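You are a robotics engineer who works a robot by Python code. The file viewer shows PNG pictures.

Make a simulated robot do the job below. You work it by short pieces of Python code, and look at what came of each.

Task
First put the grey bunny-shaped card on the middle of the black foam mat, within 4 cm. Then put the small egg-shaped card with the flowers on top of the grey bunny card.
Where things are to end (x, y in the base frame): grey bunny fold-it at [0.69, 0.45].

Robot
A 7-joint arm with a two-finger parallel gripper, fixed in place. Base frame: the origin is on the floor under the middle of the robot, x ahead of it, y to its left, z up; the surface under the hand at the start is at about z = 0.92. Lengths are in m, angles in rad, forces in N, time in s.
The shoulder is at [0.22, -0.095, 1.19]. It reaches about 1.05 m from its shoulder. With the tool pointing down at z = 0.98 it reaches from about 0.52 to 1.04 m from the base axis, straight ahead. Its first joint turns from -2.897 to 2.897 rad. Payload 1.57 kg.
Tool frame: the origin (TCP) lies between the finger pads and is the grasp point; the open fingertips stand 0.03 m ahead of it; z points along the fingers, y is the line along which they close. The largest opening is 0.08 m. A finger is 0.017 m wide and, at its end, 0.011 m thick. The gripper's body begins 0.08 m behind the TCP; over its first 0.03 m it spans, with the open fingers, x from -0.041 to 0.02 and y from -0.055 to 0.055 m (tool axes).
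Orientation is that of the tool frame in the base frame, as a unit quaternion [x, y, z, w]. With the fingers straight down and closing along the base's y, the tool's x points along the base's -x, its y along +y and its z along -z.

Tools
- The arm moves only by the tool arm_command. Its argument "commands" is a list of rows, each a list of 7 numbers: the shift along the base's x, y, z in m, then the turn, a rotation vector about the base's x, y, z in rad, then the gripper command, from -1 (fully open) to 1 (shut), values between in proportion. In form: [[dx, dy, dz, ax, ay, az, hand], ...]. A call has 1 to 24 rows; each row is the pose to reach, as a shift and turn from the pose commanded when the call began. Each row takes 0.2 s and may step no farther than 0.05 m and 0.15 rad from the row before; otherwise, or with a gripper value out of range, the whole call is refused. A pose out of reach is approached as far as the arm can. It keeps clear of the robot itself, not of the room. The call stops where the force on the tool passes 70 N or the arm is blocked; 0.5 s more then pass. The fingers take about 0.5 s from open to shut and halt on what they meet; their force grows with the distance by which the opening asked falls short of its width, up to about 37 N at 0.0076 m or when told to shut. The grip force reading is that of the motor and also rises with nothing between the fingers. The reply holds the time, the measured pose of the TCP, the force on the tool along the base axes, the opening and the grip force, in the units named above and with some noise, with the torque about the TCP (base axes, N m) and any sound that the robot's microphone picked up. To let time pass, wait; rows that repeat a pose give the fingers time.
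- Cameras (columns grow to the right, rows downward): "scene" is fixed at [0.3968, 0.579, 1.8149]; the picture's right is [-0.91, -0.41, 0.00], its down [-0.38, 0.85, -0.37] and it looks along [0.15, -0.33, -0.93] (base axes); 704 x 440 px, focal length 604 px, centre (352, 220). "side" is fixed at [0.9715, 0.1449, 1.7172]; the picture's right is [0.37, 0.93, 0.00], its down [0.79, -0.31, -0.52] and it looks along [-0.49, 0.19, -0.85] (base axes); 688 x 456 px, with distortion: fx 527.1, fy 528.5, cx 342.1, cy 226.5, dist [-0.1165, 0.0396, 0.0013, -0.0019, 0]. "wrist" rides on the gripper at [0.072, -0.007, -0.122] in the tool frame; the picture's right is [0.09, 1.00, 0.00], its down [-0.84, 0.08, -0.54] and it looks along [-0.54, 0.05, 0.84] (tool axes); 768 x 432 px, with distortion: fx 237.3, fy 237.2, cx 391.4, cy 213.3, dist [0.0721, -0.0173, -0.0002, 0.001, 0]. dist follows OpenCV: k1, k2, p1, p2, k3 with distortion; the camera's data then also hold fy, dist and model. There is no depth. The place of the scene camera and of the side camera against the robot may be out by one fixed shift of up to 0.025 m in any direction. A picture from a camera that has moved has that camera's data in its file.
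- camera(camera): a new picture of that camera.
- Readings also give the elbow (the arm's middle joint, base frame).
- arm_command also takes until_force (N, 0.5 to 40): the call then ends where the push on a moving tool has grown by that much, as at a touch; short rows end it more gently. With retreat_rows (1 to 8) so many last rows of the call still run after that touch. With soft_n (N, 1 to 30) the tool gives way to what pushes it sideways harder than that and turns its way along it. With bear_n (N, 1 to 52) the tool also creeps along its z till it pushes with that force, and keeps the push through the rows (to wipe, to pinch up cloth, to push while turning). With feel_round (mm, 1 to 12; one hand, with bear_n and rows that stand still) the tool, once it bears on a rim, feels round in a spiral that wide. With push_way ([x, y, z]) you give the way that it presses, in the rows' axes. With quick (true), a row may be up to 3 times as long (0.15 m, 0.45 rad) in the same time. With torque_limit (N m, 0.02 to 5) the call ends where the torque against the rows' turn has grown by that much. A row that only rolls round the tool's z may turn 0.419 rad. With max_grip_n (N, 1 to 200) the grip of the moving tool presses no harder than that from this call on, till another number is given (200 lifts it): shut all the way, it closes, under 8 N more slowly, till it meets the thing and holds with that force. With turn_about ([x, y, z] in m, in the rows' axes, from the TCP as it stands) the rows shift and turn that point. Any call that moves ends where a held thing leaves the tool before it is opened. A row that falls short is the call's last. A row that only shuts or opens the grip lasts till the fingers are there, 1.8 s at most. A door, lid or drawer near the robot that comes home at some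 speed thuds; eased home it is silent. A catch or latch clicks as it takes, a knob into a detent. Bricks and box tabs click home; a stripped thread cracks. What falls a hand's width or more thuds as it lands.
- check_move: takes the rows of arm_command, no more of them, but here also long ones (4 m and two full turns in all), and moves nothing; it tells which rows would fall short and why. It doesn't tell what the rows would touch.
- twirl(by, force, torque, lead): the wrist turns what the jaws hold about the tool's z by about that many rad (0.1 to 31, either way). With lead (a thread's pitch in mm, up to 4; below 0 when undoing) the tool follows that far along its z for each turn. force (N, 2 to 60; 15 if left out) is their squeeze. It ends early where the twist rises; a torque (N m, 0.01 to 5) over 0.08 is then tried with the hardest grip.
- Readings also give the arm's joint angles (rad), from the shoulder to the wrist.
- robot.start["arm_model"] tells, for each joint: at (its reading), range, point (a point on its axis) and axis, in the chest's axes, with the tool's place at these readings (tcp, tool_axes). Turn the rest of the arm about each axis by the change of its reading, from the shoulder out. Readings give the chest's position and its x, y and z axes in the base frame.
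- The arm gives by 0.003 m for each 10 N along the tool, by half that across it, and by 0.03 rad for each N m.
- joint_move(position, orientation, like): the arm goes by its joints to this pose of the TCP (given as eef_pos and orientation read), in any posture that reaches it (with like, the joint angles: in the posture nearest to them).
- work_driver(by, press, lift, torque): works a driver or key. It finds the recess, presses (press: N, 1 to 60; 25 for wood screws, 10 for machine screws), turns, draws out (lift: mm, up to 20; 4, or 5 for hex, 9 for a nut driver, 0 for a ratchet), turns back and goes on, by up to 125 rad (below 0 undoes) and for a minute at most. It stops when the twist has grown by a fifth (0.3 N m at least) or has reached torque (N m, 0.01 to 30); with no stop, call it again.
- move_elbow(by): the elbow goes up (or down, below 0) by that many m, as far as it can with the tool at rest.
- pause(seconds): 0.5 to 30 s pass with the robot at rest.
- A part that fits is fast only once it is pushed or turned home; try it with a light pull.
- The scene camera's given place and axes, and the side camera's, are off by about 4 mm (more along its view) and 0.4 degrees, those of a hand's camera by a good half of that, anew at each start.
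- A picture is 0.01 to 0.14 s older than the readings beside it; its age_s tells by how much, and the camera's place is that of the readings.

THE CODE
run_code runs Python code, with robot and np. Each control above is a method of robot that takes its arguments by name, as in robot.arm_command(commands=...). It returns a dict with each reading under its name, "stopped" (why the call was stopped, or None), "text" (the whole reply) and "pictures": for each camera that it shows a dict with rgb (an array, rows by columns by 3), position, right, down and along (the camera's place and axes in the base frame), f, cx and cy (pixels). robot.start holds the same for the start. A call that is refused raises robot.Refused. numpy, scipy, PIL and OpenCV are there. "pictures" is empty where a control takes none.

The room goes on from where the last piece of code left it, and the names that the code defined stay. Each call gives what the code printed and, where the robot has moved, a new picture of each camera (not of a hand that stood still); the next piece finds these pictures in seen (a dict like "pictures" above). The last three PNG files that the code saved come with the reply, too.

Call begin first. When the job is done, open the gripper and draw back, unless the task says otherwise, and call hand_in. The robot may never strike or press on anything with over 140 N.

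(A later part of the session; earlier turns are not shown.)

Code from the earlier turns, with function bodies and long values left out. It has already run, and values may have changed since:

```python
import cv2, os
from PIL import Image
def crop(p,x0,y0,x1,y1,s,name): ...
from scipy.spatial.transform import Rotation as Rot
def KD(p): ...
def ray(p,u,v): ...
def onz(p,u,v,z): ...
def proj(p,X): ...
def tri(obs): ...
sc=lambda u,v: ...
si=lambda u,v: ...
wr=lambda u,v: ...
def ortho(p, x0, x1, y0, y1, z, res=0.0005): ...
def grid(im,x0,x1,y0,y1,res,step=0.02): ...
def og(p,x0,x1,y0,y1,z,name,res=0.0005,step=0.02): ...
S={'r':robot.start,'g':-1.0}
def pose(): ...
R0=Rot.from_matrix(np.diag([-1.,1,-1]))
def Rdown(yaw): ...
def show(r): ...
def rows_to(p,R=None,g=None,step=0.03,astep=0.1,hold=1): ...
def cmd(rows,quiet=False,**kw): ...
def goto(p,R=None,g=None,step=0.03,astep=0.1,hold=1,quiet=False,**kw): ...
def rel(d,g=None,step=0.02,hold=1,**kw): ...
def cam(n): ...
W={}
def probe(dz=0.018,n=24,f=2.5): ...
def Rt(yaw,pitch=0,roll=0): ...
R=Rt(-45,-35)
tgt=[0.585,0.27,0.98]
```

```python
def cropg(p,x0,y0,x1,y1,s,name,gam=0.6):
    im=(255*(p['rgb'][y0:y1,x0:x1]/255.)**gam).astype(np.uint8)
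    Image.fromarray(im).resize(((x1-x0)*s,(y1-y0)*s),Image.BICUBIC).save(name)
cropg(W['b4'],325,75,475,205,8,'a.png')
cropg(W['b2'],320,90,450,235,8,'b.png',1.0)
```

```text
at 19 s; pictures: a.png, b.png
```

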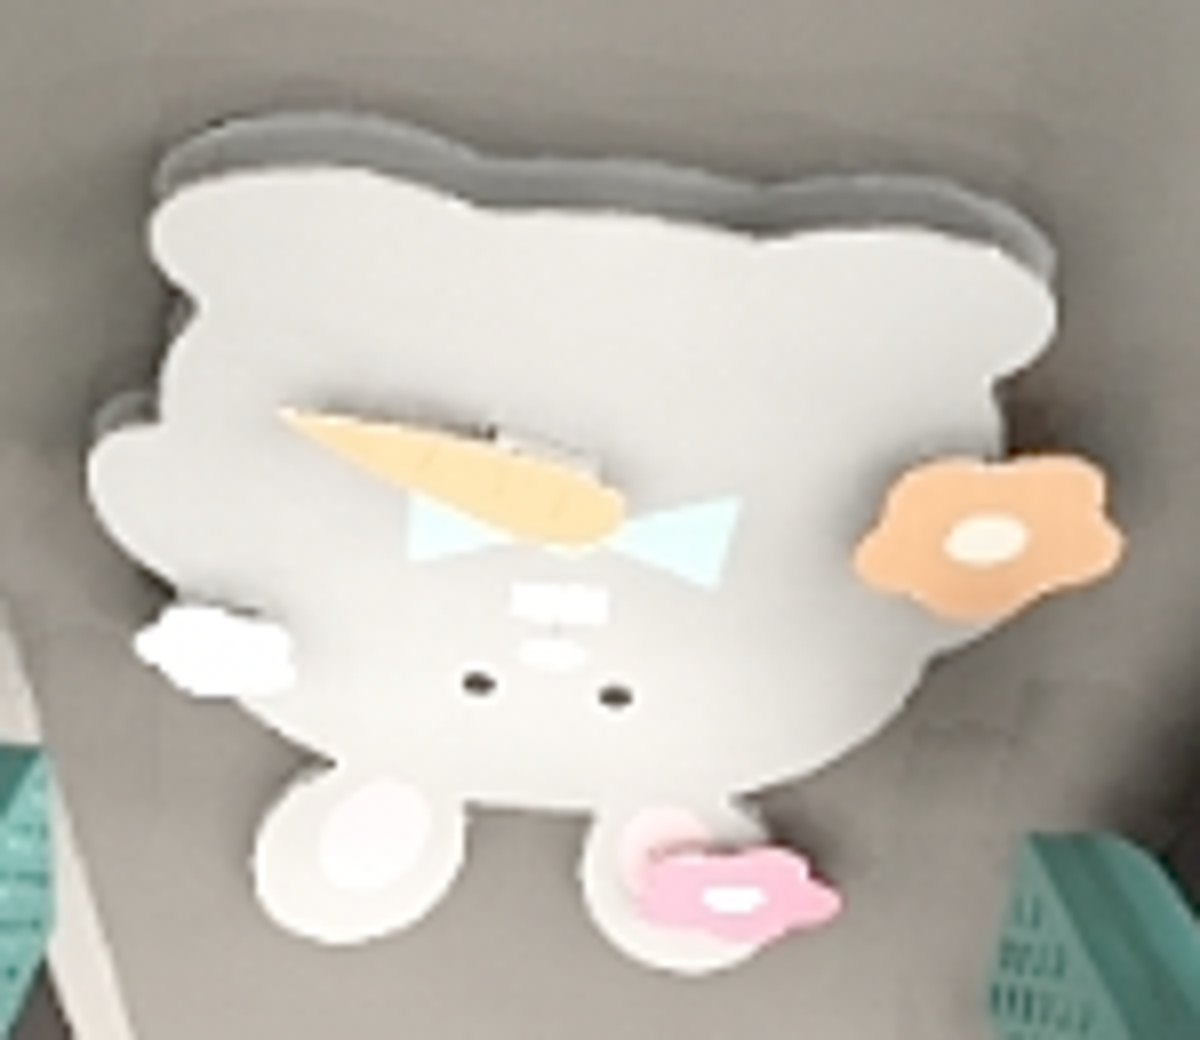

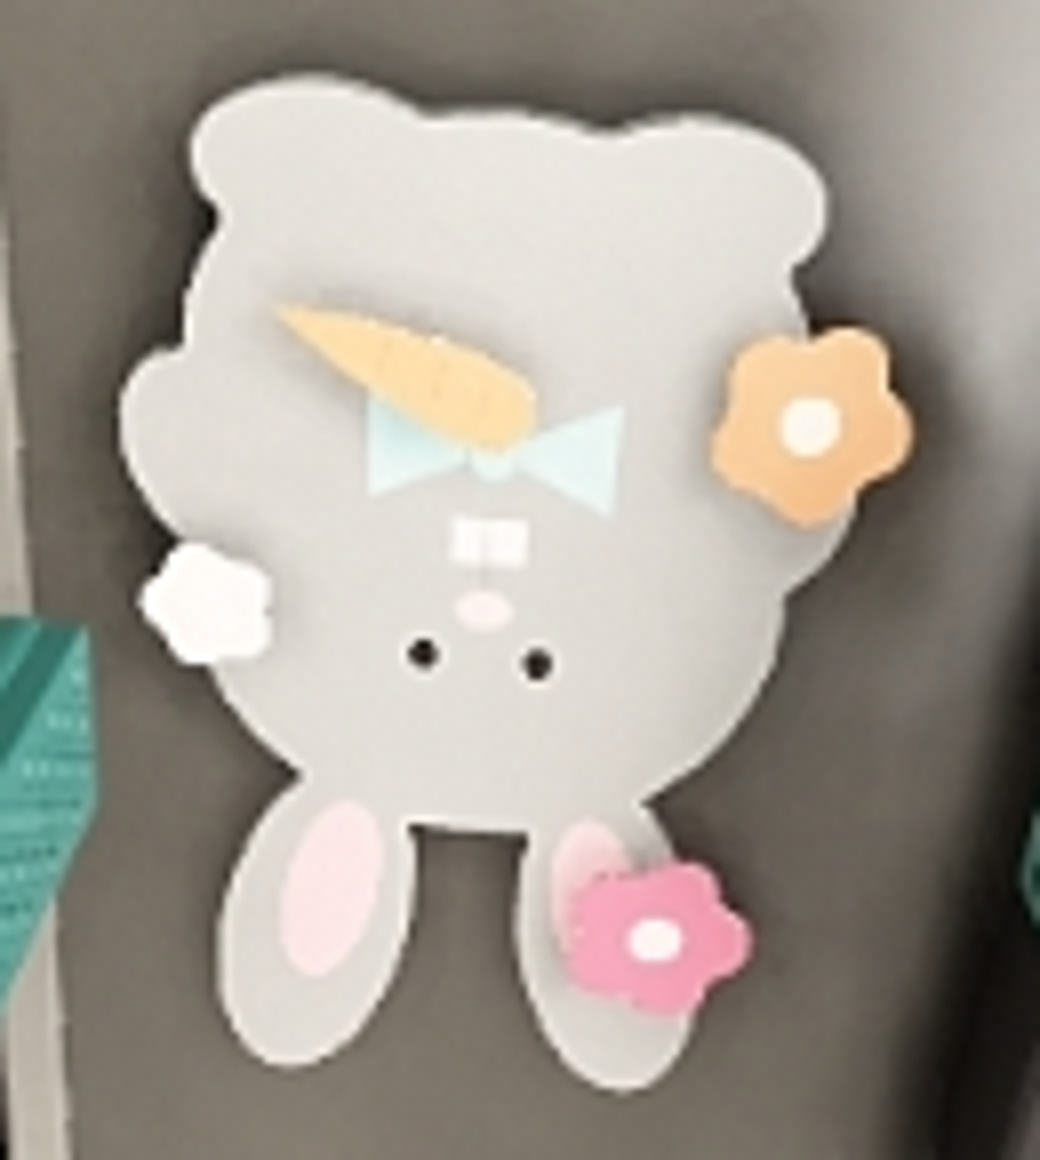

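```python
A=lambda u,v:(W['b4'],325+u/8-.5+1/16,75+v/8-.5+1/16)
B=lambda u,v:(W['b2'],320+u/8-.5+1/16,90+v/8-.5+1/16)
F={'eye1':((479,683),(423,653)),'eye2':((615,696),(537,664)),'orange':((986,539),(810,427)),'pink':((733,899),(655,940)),'carrot':((278,411),(272,308)),'notch1':((198,304),(220,216)),'notch2':((993,380),(790,268)),'notch3':((762,238),(612,135)),'bow':((740,495),(623,405)),'earbase':((467,803),(411,824)),'earbase2':((596,812),(527,832)),'eartip':((342,943),(290,1066)),'white':((215,650),(207,603))}
for k,(a,b) in F.items():
    X,e=tri([A(*a),B(*b)]);print(k,X,np.round(e,4))
print('low notch',onz(*A(762,184),0.92), onz(*A(480,157),.92))
def ortho2(p,c,yaw,hw,hh,z,res=0.0002):
    # image right = tool y, image up = tool x (like wrist view)
    R=Rdown(yaw).as_matrix();ex=R[:,0];ey=R[:,1]
    a=np.arange(hh,-hh,-res);b=np.arange(-hw,hw,res)
    Aa,Bb=np.meshgrid(a,b,indexing='ij')
    pts=np.array([c[0],c[1],z])+Aa.ravel()[:,None]*ex+Bb.ravel()[:,None]*ey
    K,D=KD(p);cc=(pts-np.array(p['position']))@np.array([p['right'],p['down'],p['along']]).T
    x=cc[:,0]/cc[:,2];y=cc[:,1]/cc[:,2];r2=x*x+y*y
    rad=1+D[0]*r2+D[1]*r2*r2+D[4]*r2**3
    u=K[0,0]*(x*rad+2*D[2]*x*y+D[3]*(r2+2*x*x))+K[0,2]
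    v=K[1,1]*(y*rad+D[2]*(r2+2*y*y)+2*D[3]*x*y)+K[1,2]
    im=cv2.remap(p['rgb'],u.reshape(Aa.shape).astype(np.float32),v.reshape(Aa.shape).astype(np.float32),cv2.INTER_CUBIC)
    ov=im.copy()
    for t in np.arange(-20,21)*0.01:
        r=int(round((hh-t)/res));cl=int(round((t+hw)/res))
        col=(255,0,0) if abs(t)<1e-6 else (0,255,255)
        cv2.line(ov,(0,r),(im.shape[1],r),col,1);cv2.line(ov,(cl,0),(cl,im.shape[0]),col,1)
        for q in (im,ov):
            cv2.putText(q,'%d'%round(t*1000),(2,r-2),0,0.4,(255,255,0),1);cv2.putText(q,'%d'%round(t*1000),(cl+2,12),0,0.4,(255,255,0),1)
    return cv2.addWeighted(im,0.65,ov,0.35,0)
Image.fromarray(ortho2(W['b2'],[0.59,0.257],-45,0.07,0.075,0.923,0.00015)).save('a.png')
```

```text
eye1 [0.5954 0.2438 0.9263] [0.0003 0.0003]
eye2 [0.6041 0.2521 0.9262] [0.0003 0.0003]
orange [0.6016 0.2892 0.9289] [0.0003 0.0003]
pink [0.6383 0.2409 0.9276] [0.0003 0.0003]
carrot [0.5603 0.257  0.9293] [0.0003 0.0003]
notch1 [0.5516 0.2586 0.9277] [0.0004 0.0004]
notch2 [0.589  0.2963 0.9275] [0.0002 0.0002]
notch3 [0.5696 0.2907 0.9276] [0.0001 0.0001]
bow [0.5887 0.2762 0.9269] [0.0004 0.0004]
earbase [0.6098 0.229  0.926 ] [0.0001 0.0001]
earbase2 [0.6189 0.2381 0.9257] [0.0003 0.0003]
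eartip [0.6255 0.1947 0.9247] [0.0001 0.0001]
white [0.5766 0.2311 0.9285] [0.0004 0.0004]
low notch [0.5718 0.2889 0.92  ] [0.5591 0.2758 0.92  ]
at 19 s; pictures: a.png
```

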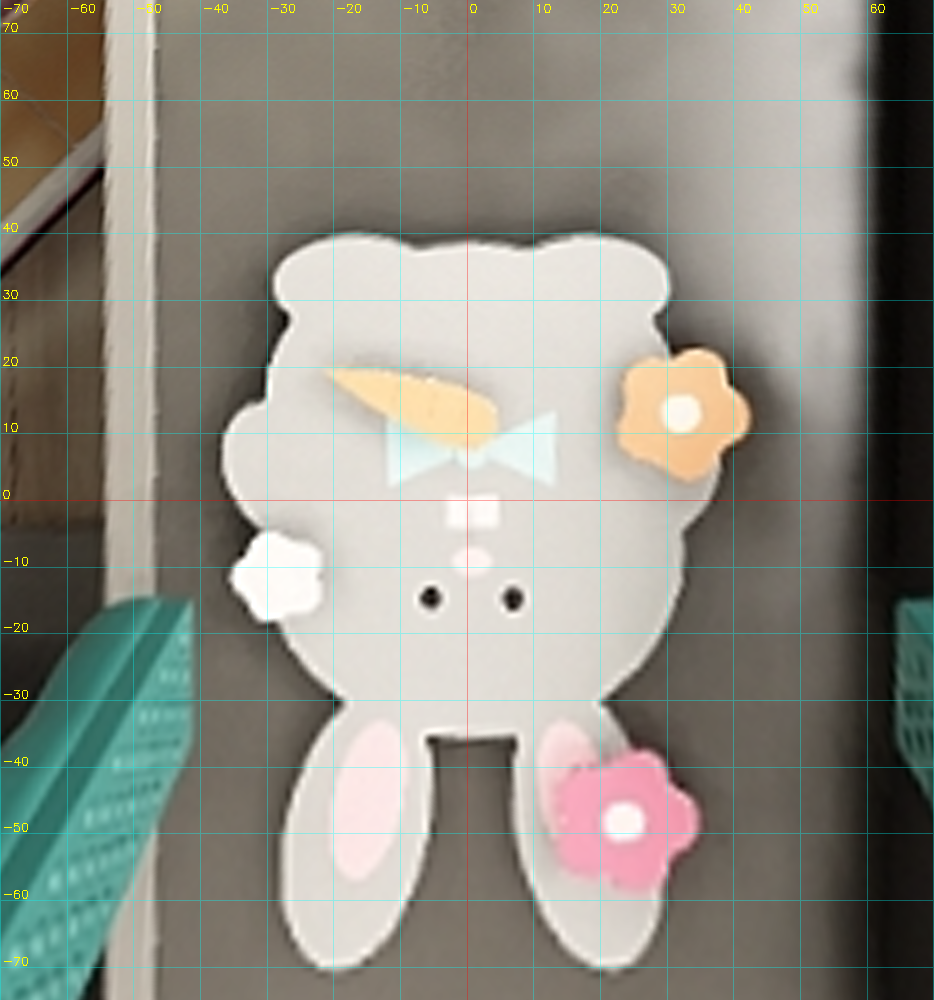

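```python
goto([0.59,0.257,0.99],Rt(-45,-35),hold=0,quiet=True)
goto([0.59,0.257,0.99],Rdown(-45),hold=1,quiet=True)
Rm=Rdown(-45).as_matrix();ex,ey=Rm[:,0],Rm[:,1]
gB=np.array([0.59,0.257,0])+0.002*ex+0.002*ey
def settle(p,R,n=3,tol=0.0005,**kw):
    for i in range(n):
        goto(p,R,hold=2,quiet=True,step=0.01,**kw)
        if np.linalg.norm(pose()[0]-p)<tol: break
    show(S['r'])
settle(np.array([gB[0],gB[1],0.963]),Rdown(-45))
W['b5']=cam('wrist')
def tips(p,w=None):
    pos,R=pose();w=S['r']['gripper_width'] if w is None else w
    return [pos+R.apply([sx*0.0085,sy*w/2,0.03]) for sy in(-1,1) for sx in (1,-1)]
def mark(p,pts,x0,y0,x1,y1,s,name):
    im=np.array(Image.fromarray(p['rgb'][y0:y1,x0:x1]).resize(((x1-x0)*s,(y1-y0)*s),Image.BICUBIC))
    for u,v in proj(p,np.array(pts)):
        cv2.circle(im,(int((u-x0+.5)*s),int((v-y0+.5)*s)),3,(255,0,0),-1)
    Image.fromarray(im).save(name)
T=tips(W['b5'])
mark(W['b5'],T+[[t[0],t[1],0.9245] for t in T],300,100,480,260,6,'a.png')
Image.fromarray(ortho2(W['b5'],pose()[0],-45,0.07,0.075,0.9255,0.00015)).save('b.png')
```

```text
t 24.6 pos [0.5897 0.2598 0.9639] eul [ -0.06  -0.15 -45.03] F [0.3, -0.5, 0.0] T [-0.03, -0.02, 0.01] w 0.08 gf 0.0 stop None
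at 25 s; pictures: scene, wrist, side, a.png, b.png
```

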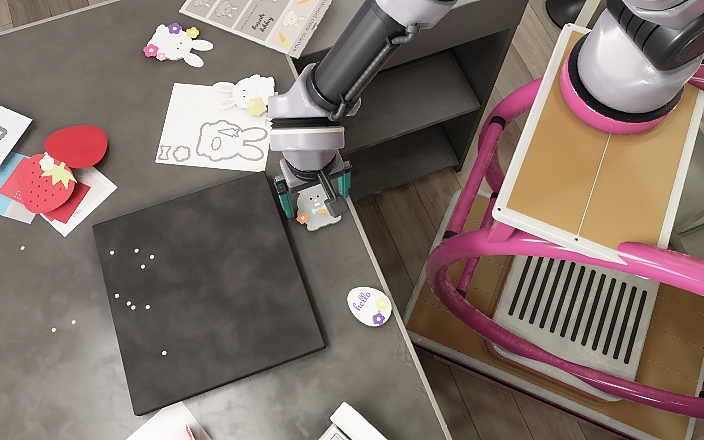

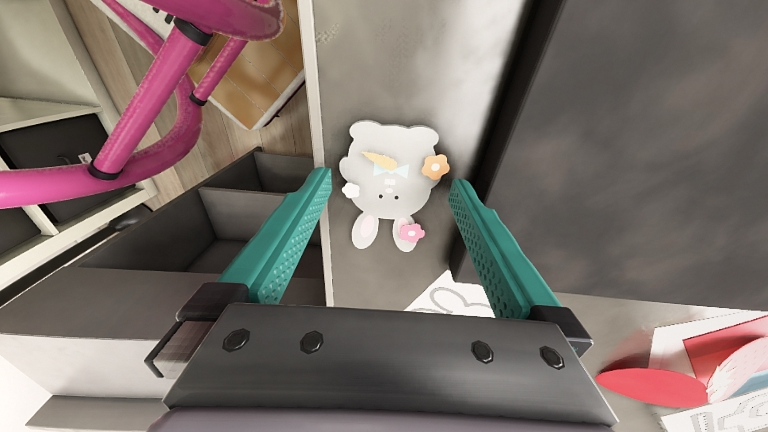

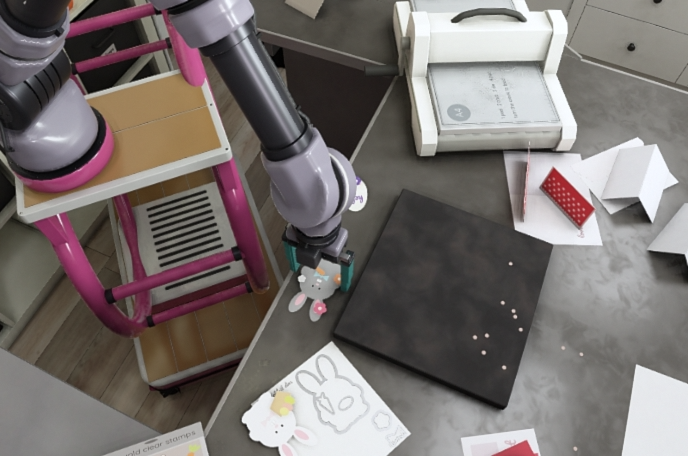

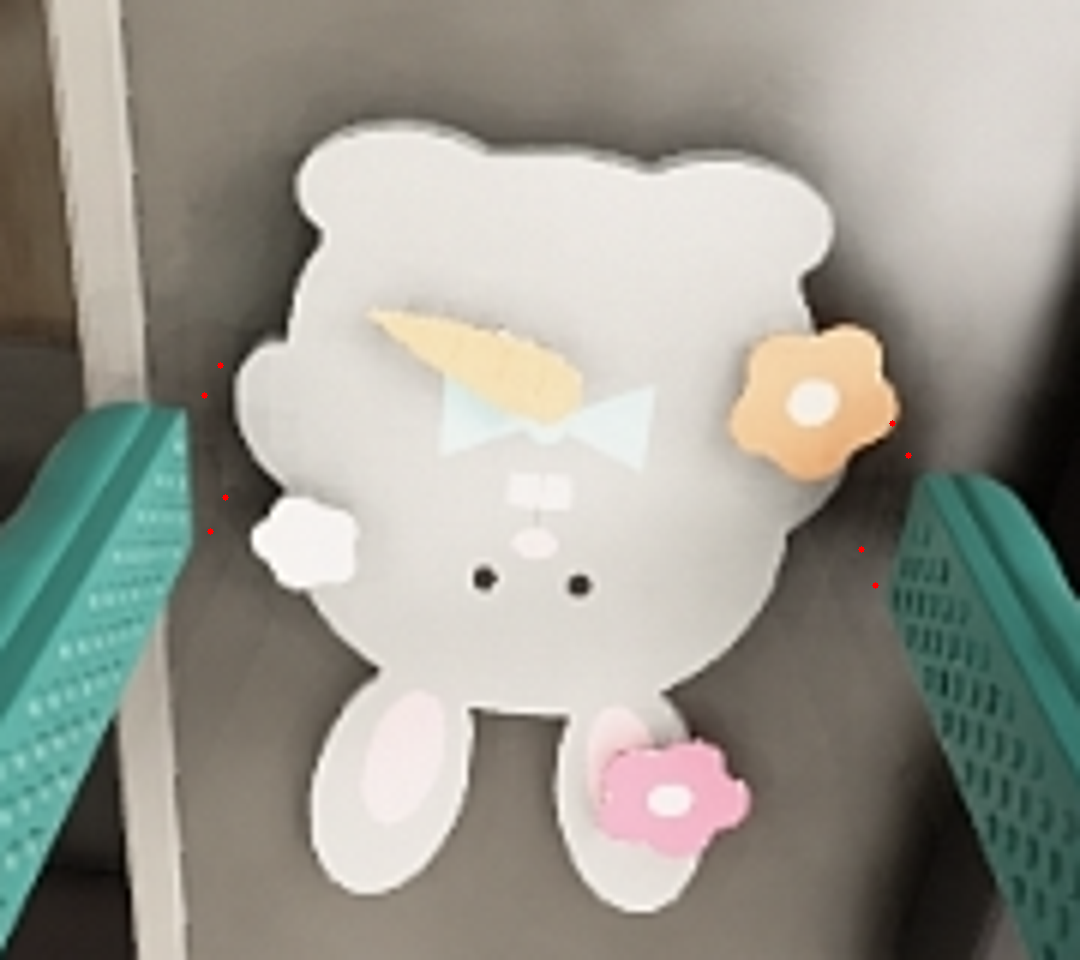

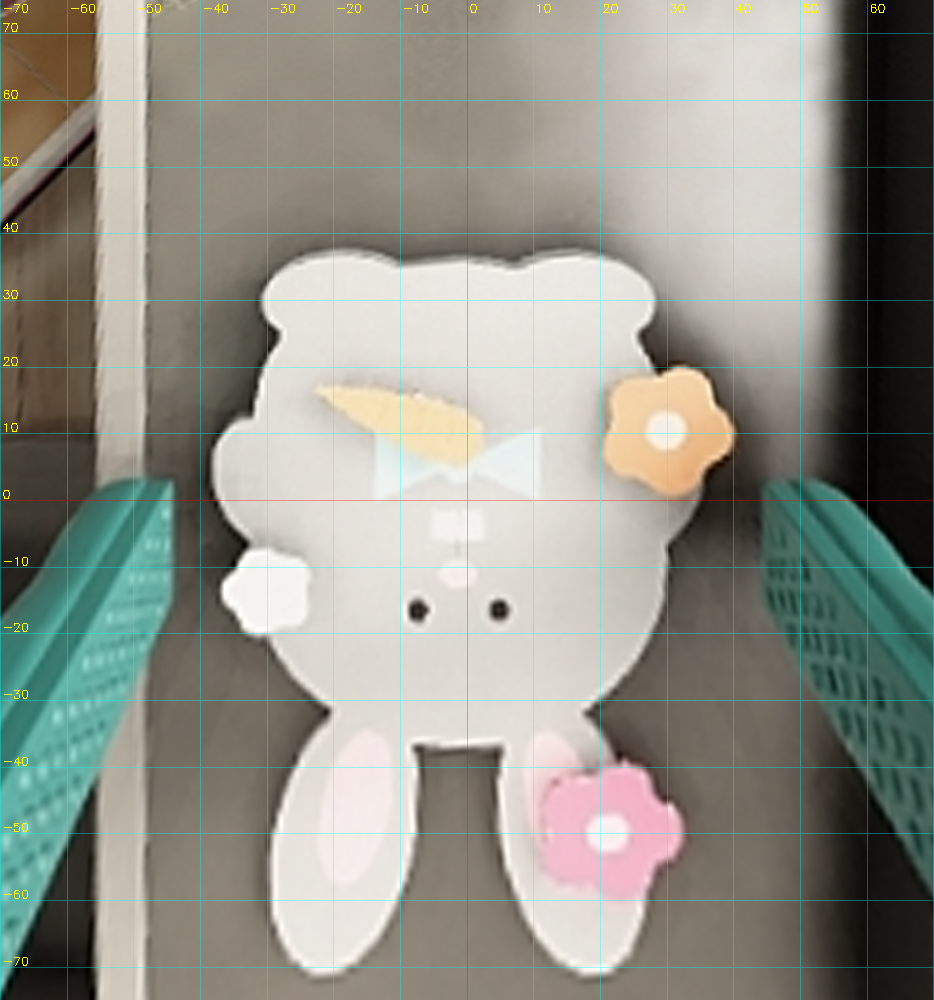

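```python
p0=pose()[0];gB=p0-0.0012*ex-0.0003*ey
goto([gB[0],gB[1],0.9575],Rdown(-45),step=0.001,hold=2,until_force=2.5)
print('off',(pose()[0]-gB)@ex,(pose()[0]-gB)@ey)
W['b6']=cam('wrist')
Image.fromarray(ortho2(W['b6'],pose()[0],-45,0.07,0.075,0.9265,0.00015)).save('b.png')
```

```text
t 26.5 pos [0.591  0.2589 0.9568] eul [ -0.06  -0.15 -45.03] F [0.1, -0.2, -0.2] T [0.01, 0.05, 0.03] w 0.08 gf 0.1 stop None
off -0.0003556349186103787 0.00058284271247463
at 27 s; pictures: scene, wrist, side, b.png
```

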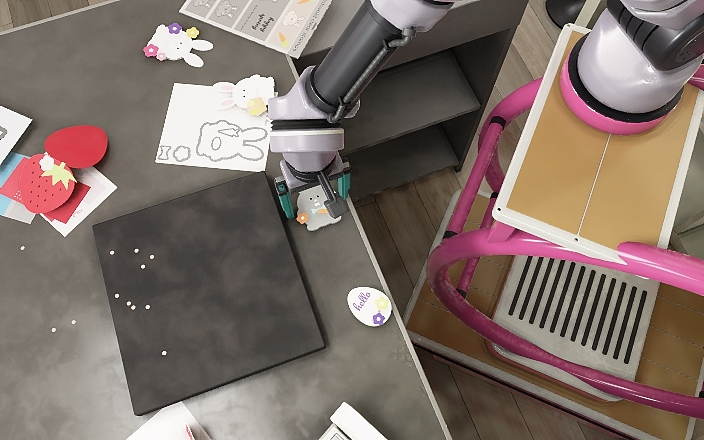

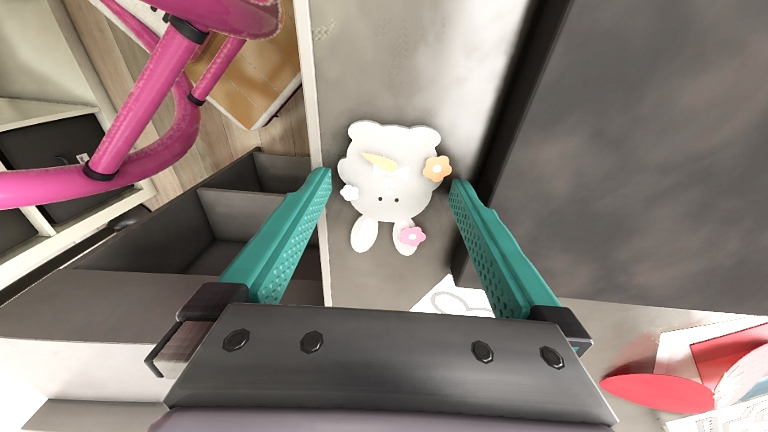

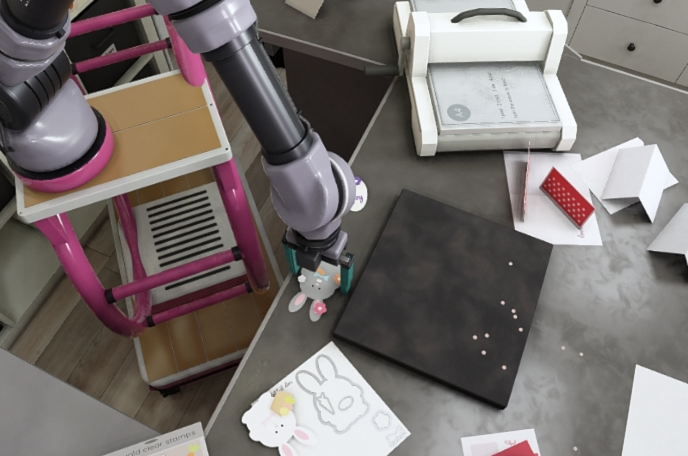

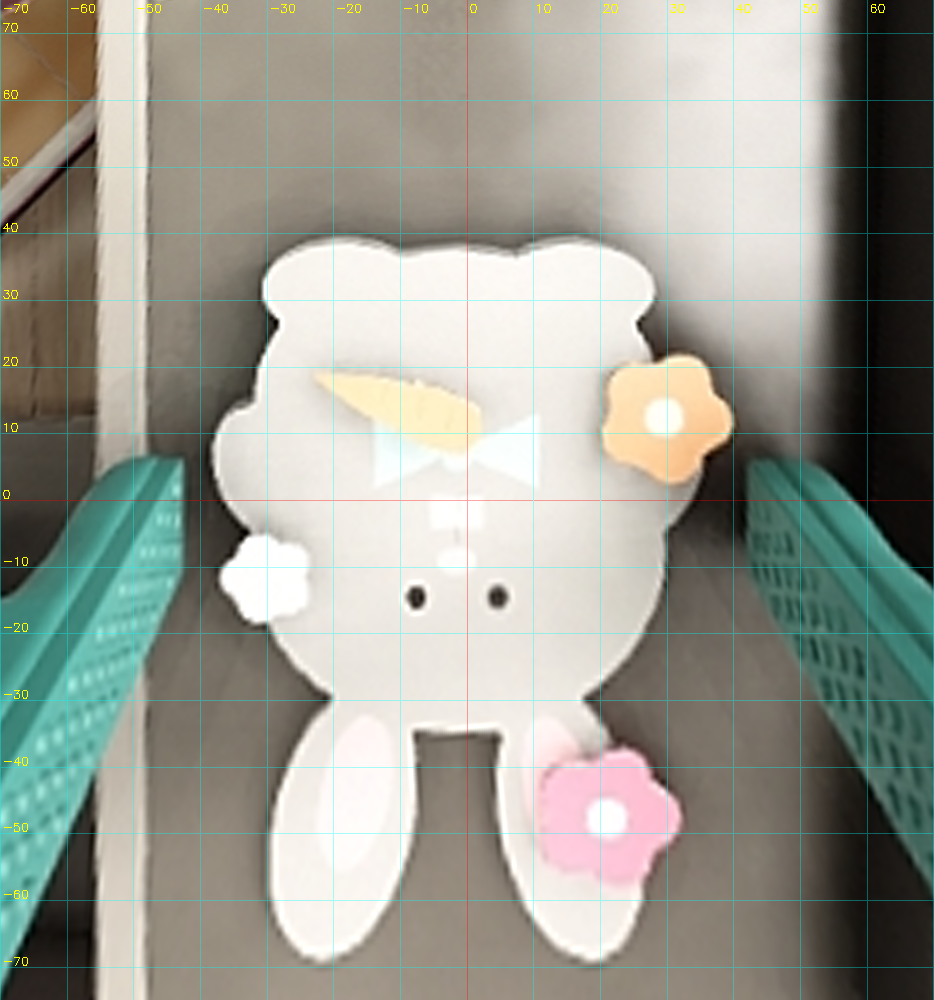

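```python
r=probe(dz=0.009,n=20,f=2.5)
W['b7']=cam('wrist')
Image.fromarray(ortho2(W['b7'],pose()[0],-45,0.07,0.075,0.9265,0.00015)).save('b.png')
```

```text
t 30.5 pos [0.5901 0.2583 0.949 ] eul [  0.04  -0.11 -45.03] F [-0.5, -1.1, 0.7] T [0.06, -0.03, -0.01] w 0.08 gf 0.1 stop stopped in row 17: the force on the tool changed by as much as was asked; the commanded pose now lies on the row's line, as far along as the tool got
at 30 s; pictures: scene, wrist, side, b.png
```

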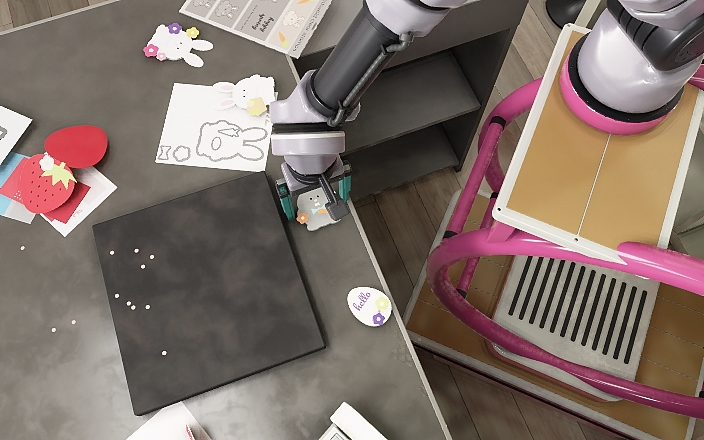

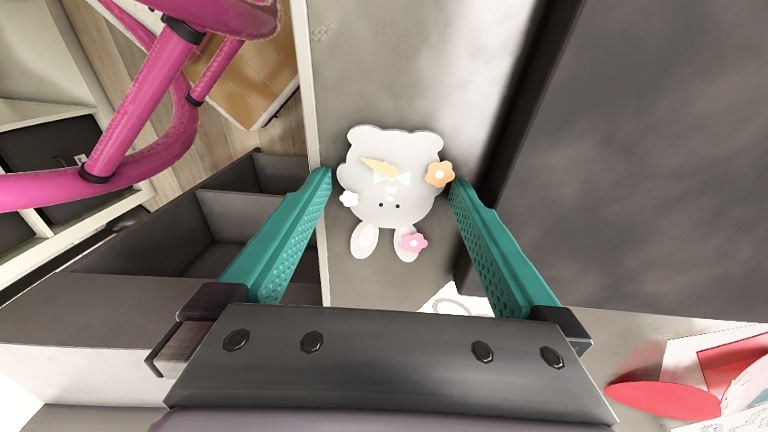

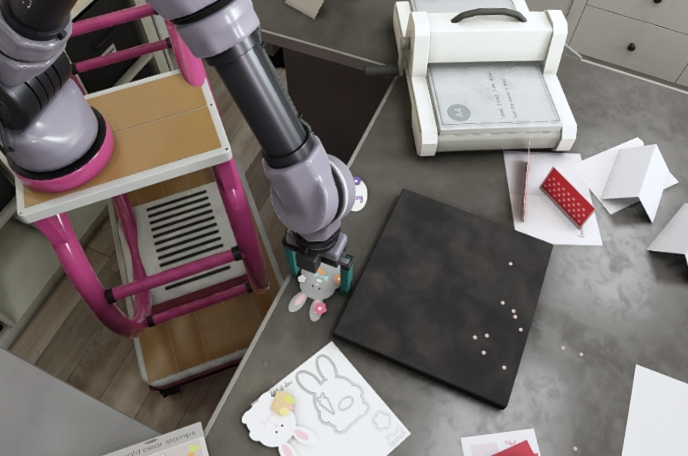

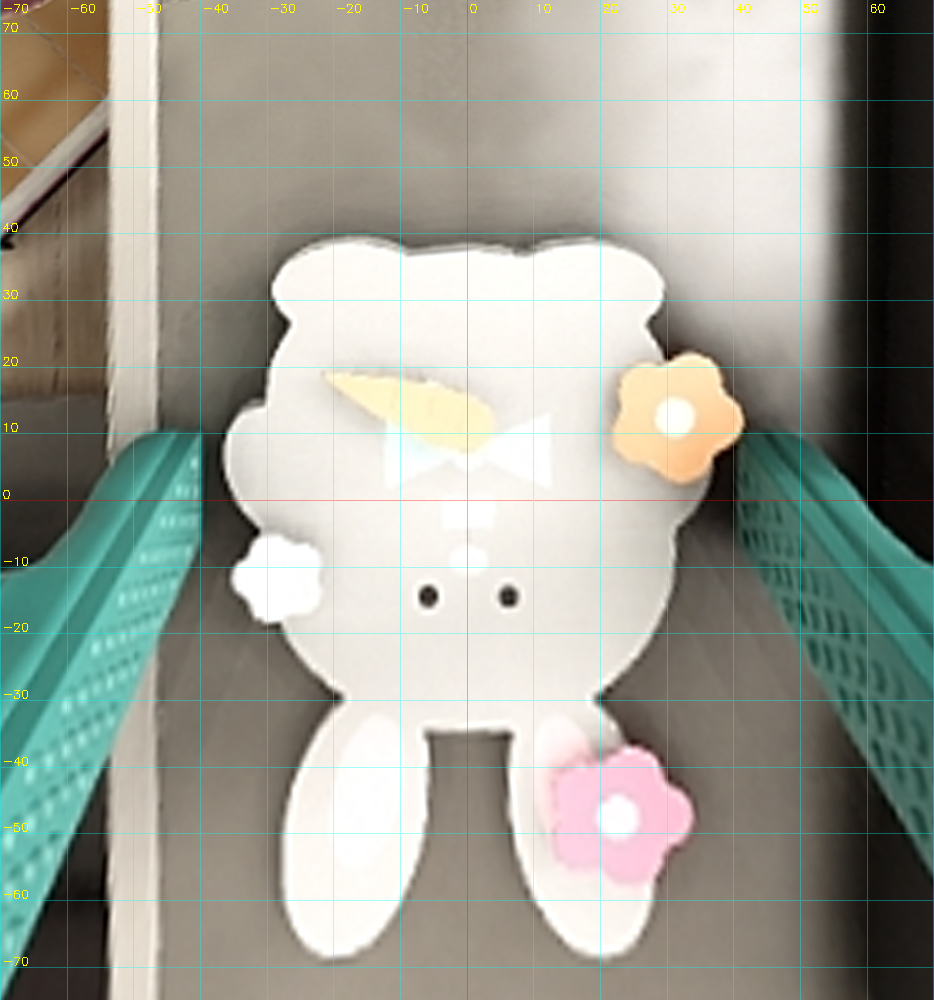

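```python
rel([0,0,0.0005],hold=2)
r=cmd([[0,0,0,0,0,0,1.0]]*6,max_grip_n=5)
print(r['text'])
W['b8']=cam('wrist')
Image.fromarray(ortho2(W['b8'],pose()[0],-45,0.07,0.075,0.9265,0.00015)).save('b.png')
```

```text
t 31.1 pos [0.5901 0.2583 0.949 ] eul [  0.04  -0.11 -45.03] F [-0.1, 0.1, 0.7] T [-0.03, 0.01, -0.03] w 0.08 gf 0.1 stop None
t 33.7 pos [0.5899 0.2581 0.9491] eul [  0.     0.   -45.03] F [-0.6, 0.1, 0.7] T [0.04, 0.03, 0.01] w 0.0719 gf 4.5 stop None
t: 33.7
eef_pos: [0.5899, 0.2581, 0.9491]
orientation: [0.383, 0.924, 0.0, 0.0]
contact_force: [-0.6, 0.1, 0.7]
mean force: [0.03, 0.17, 0.48]
torque: [0.04, 0.03, 0.01]
gripper_width: 0.0719
grasp_force: 4.5
joint angles: [-0.873, 0.681, -0.136, 2.005, 0.051, 0.543, 1.246]
elbow: [0.4184, 0.1373, 1.5025]
joints allow a turn about the tool's z of: [3.665, -5.236]
chest position: [0.2224, 0.0003, 1.1886]
chest axes: [[1.0, 0.0, -0.0009], [0.0, 1.0, -0.0003], [0.0009, 0.0003, 1.0]]
at 34 s; pictures: scene, wrist, side, b.png
```

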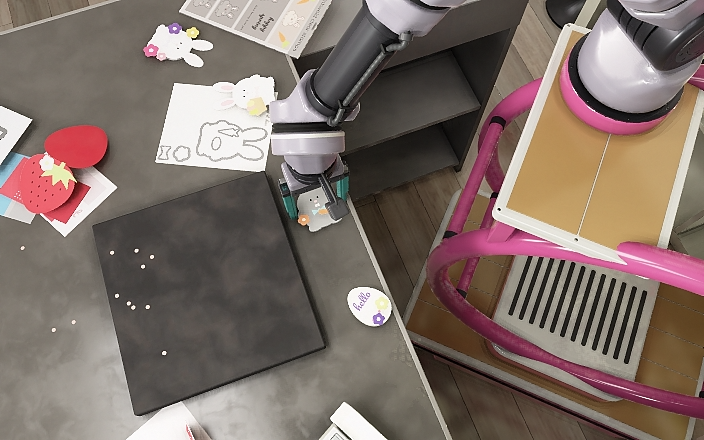

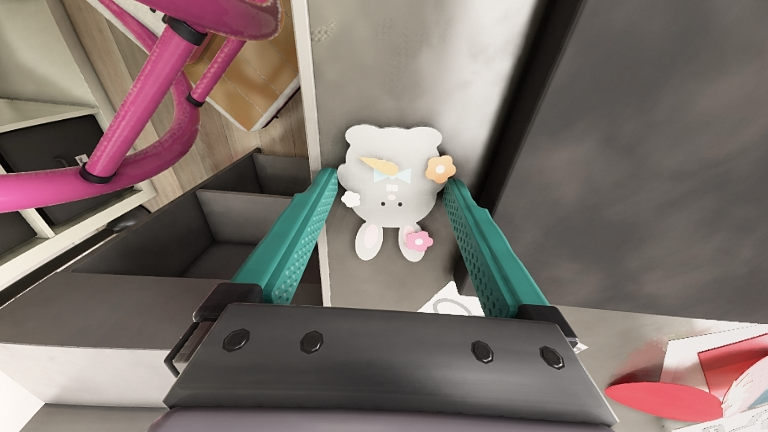

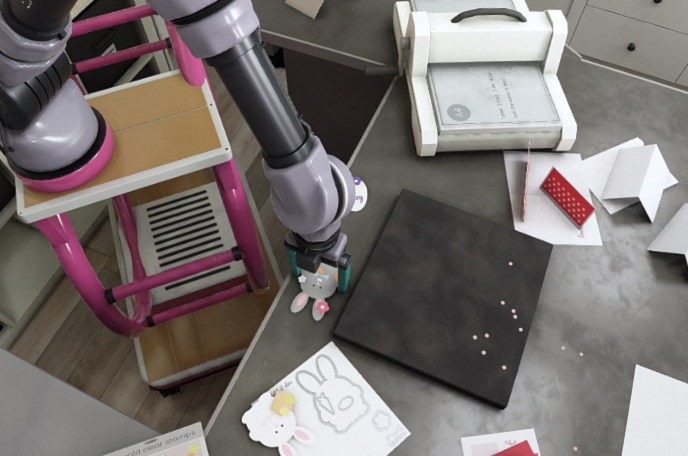

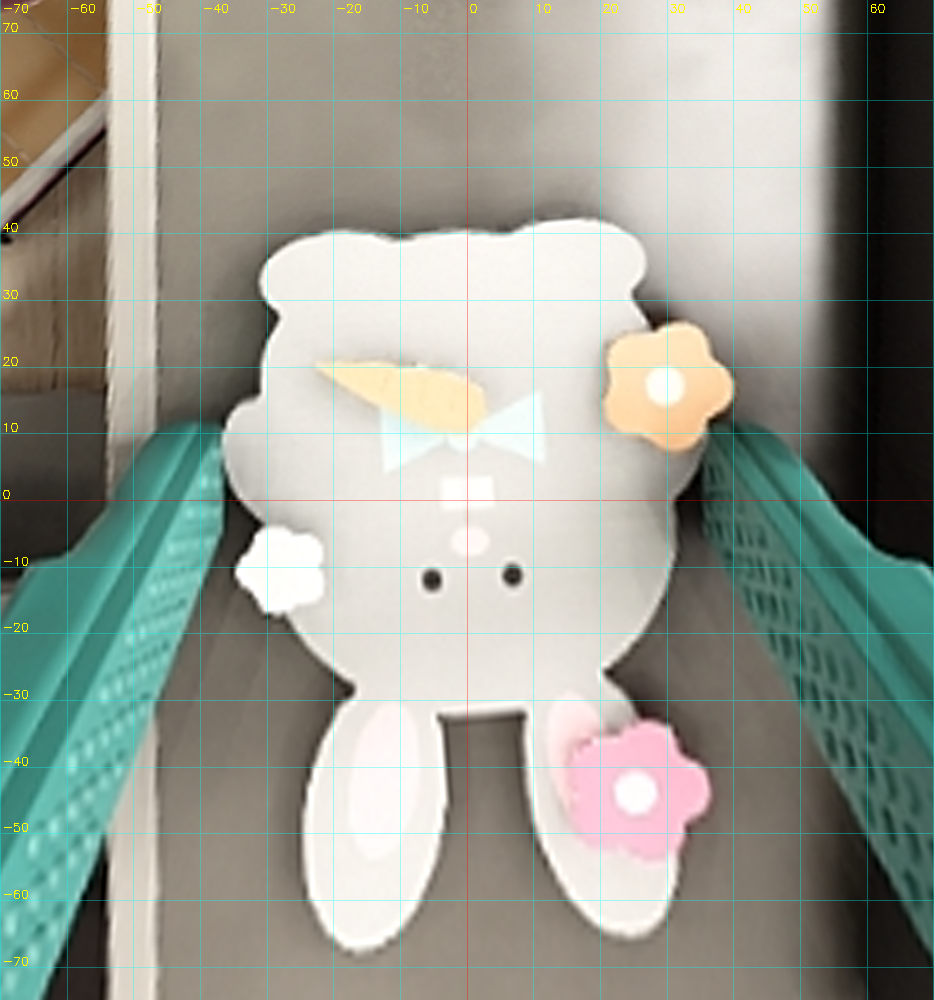

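```python
rel([0,0,0.008],step=0.002,hold=4)
W['b9']=cam('wrist')
def inhand(p,name,dz=-0.0225):
    pos,R=pose();yaw=(R*R0.inv()).as_euler('xyz',degrees=True)[2]
    Image.fromarray(ortho2(p,pos,yaw,0.07,0.075,pos[2]+dz,0.00015)).save(name)
inhand(W['b9'],'b.png')
```

```text
t 35.4 pos [0.5901 0.2589 0.9591] eul [ -0.15   0.06 -45.03] F [0.7, -0.3, 0.3] T [0.02, 0.02, -0.03] w 0.0719 gf 4.4 stop None
at 35 s; pictures: scene, wrist, side, b.png
```

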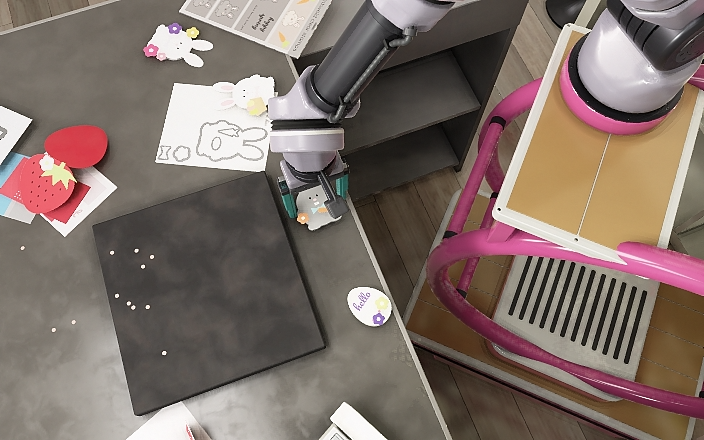

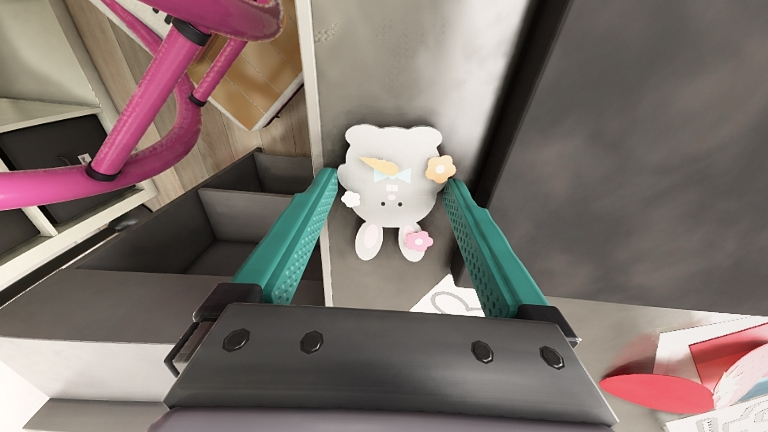

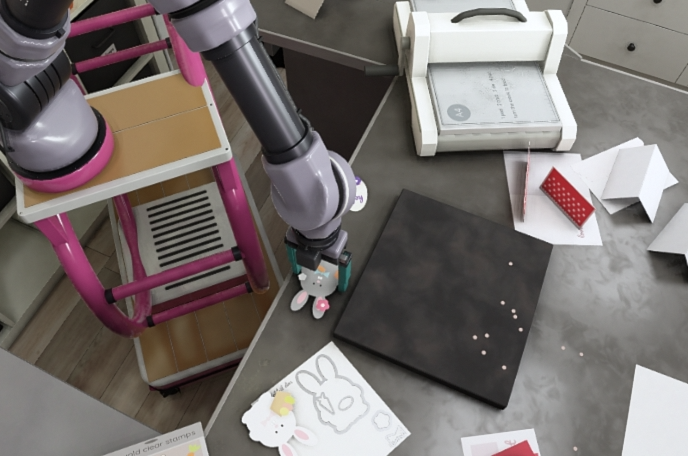

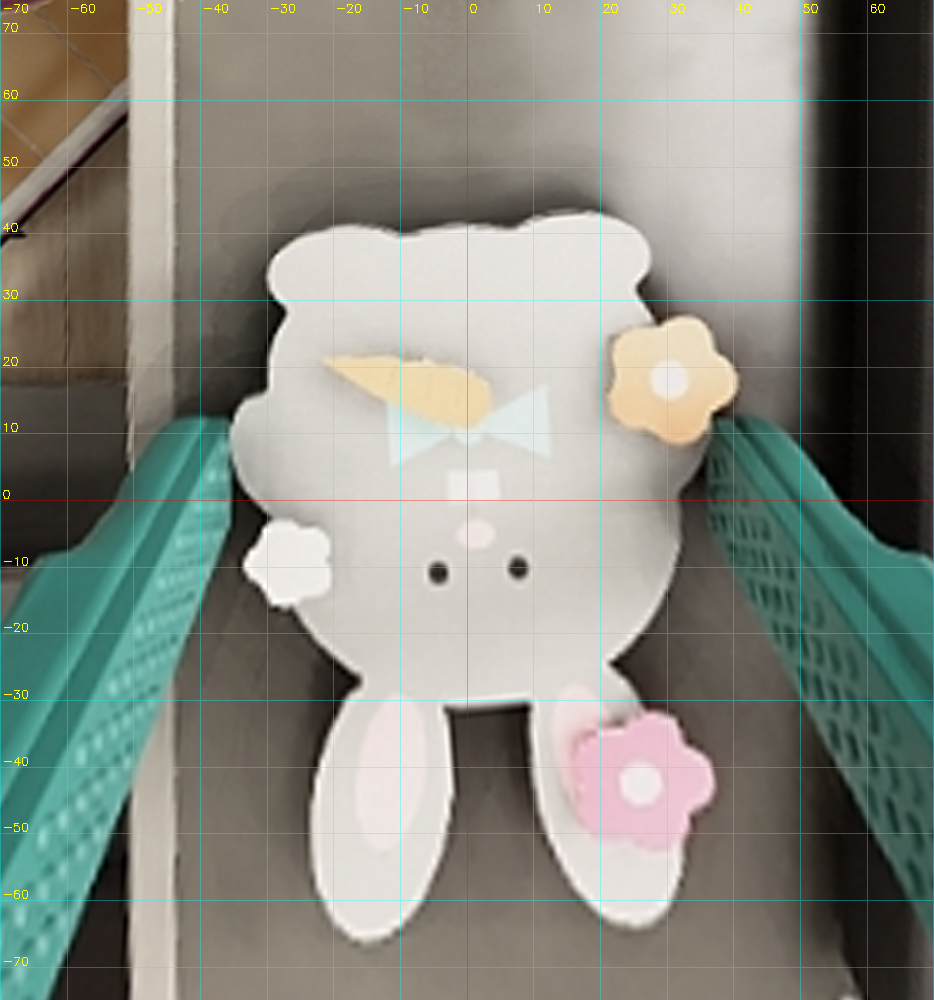

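```python
rel([0,0,0.031],step=0.005,hold=1)
tB=np.array([0.69,0.45,0.99])+0.006*ex-0.002*ey
goto(tB,Rdown(-45),step=0.011,hold=2)
W['b10']=cam('wrist')
inhand(W['b10'],'b.png')
```

```text
t 37.1 pos [0.591  0.2596 0.9904] eul [ -0.15   0.06 -45.03] F [-0.7, 0.3, 0.7] T [0.02, 0.04, -0.03] w 0.0719 gf 4.4 stop None
t 41.6 pos [0.6841 0.4522 0.9892] eul [ -0.15   0.06 -45.03] F [-0.5, -0.4, -0.5] T [0.01, -0.02, -0.01] w 0.0719 gf 4.5 stop None
at 42 s; pictures: scene, wrist, side, b.png
```

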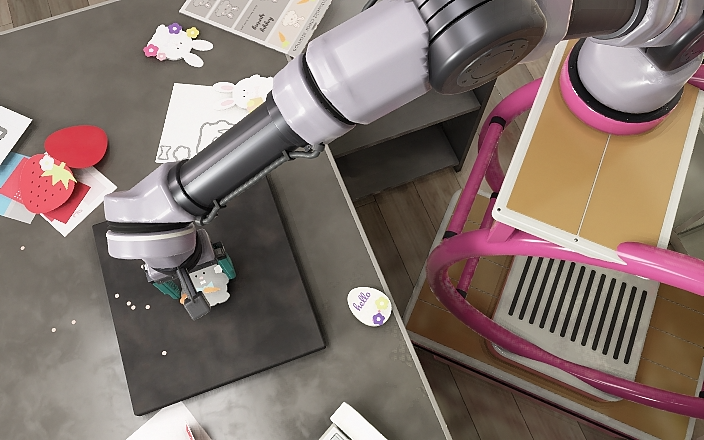

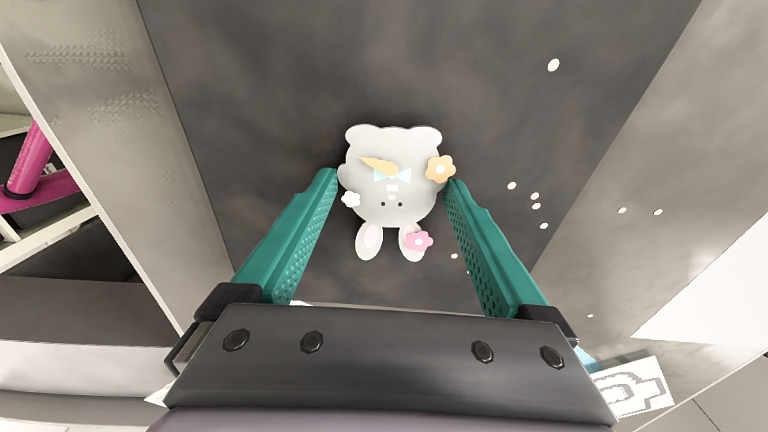

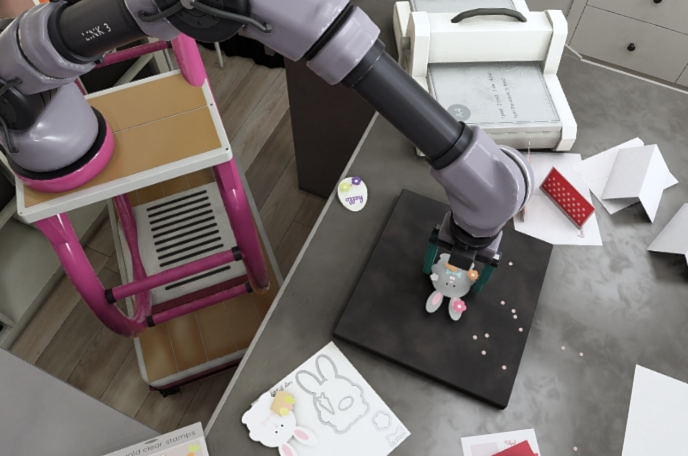

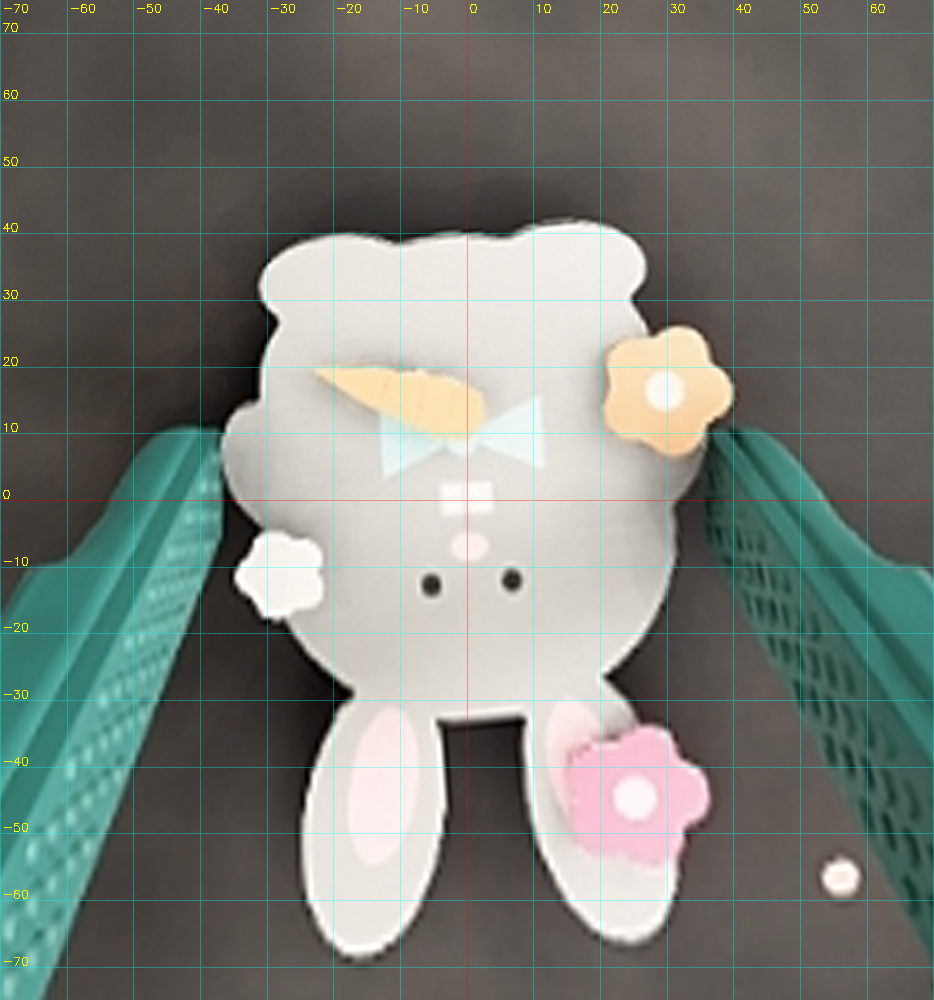

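```python
r=rel([0,0,-0.016],step=0.002,hold=1,until_force=2.5)
if not r['stopped']:
    r=probe(dz=0.014,n=24,f=2.5)
r=robot.pause(seconds=0.6);S['r']=r;show(r)
W['b11']=cam('wrist')
inhand(W['b11'],'b.png')
```

```text
t 43.6 pos [0.6835 0.4529 0.9725] eul [ -0.15   0.06 -45.03] F [0.1, -0.2, 0.4] T [0.03, -0.01, 0.02] w 0.0719 gf 4.3 stop None
t 44.7 pos [0.6835 0.4532 0.9724] eul [  0.     0.   -45.03] F [0.3, -0.1, 1.3] T [0.03, 0.0, 0.0] w 0.0719 gf 4.3 stop stopped in row 3: the force on the tool changed by as much as was asked; the commanded pose now lies on the row's line, as far along as the tool got
t 45.3 pos [0.6835 0.4532 0.9724] eul [  0.     0.   -45.03] F [-0.4, -1.4, 1.5] T [0.05, -0.04, 0.02] w 0.0719 gf 4.3 stop None
at 45 s; pictures: scene, wrist, side, b.png
```

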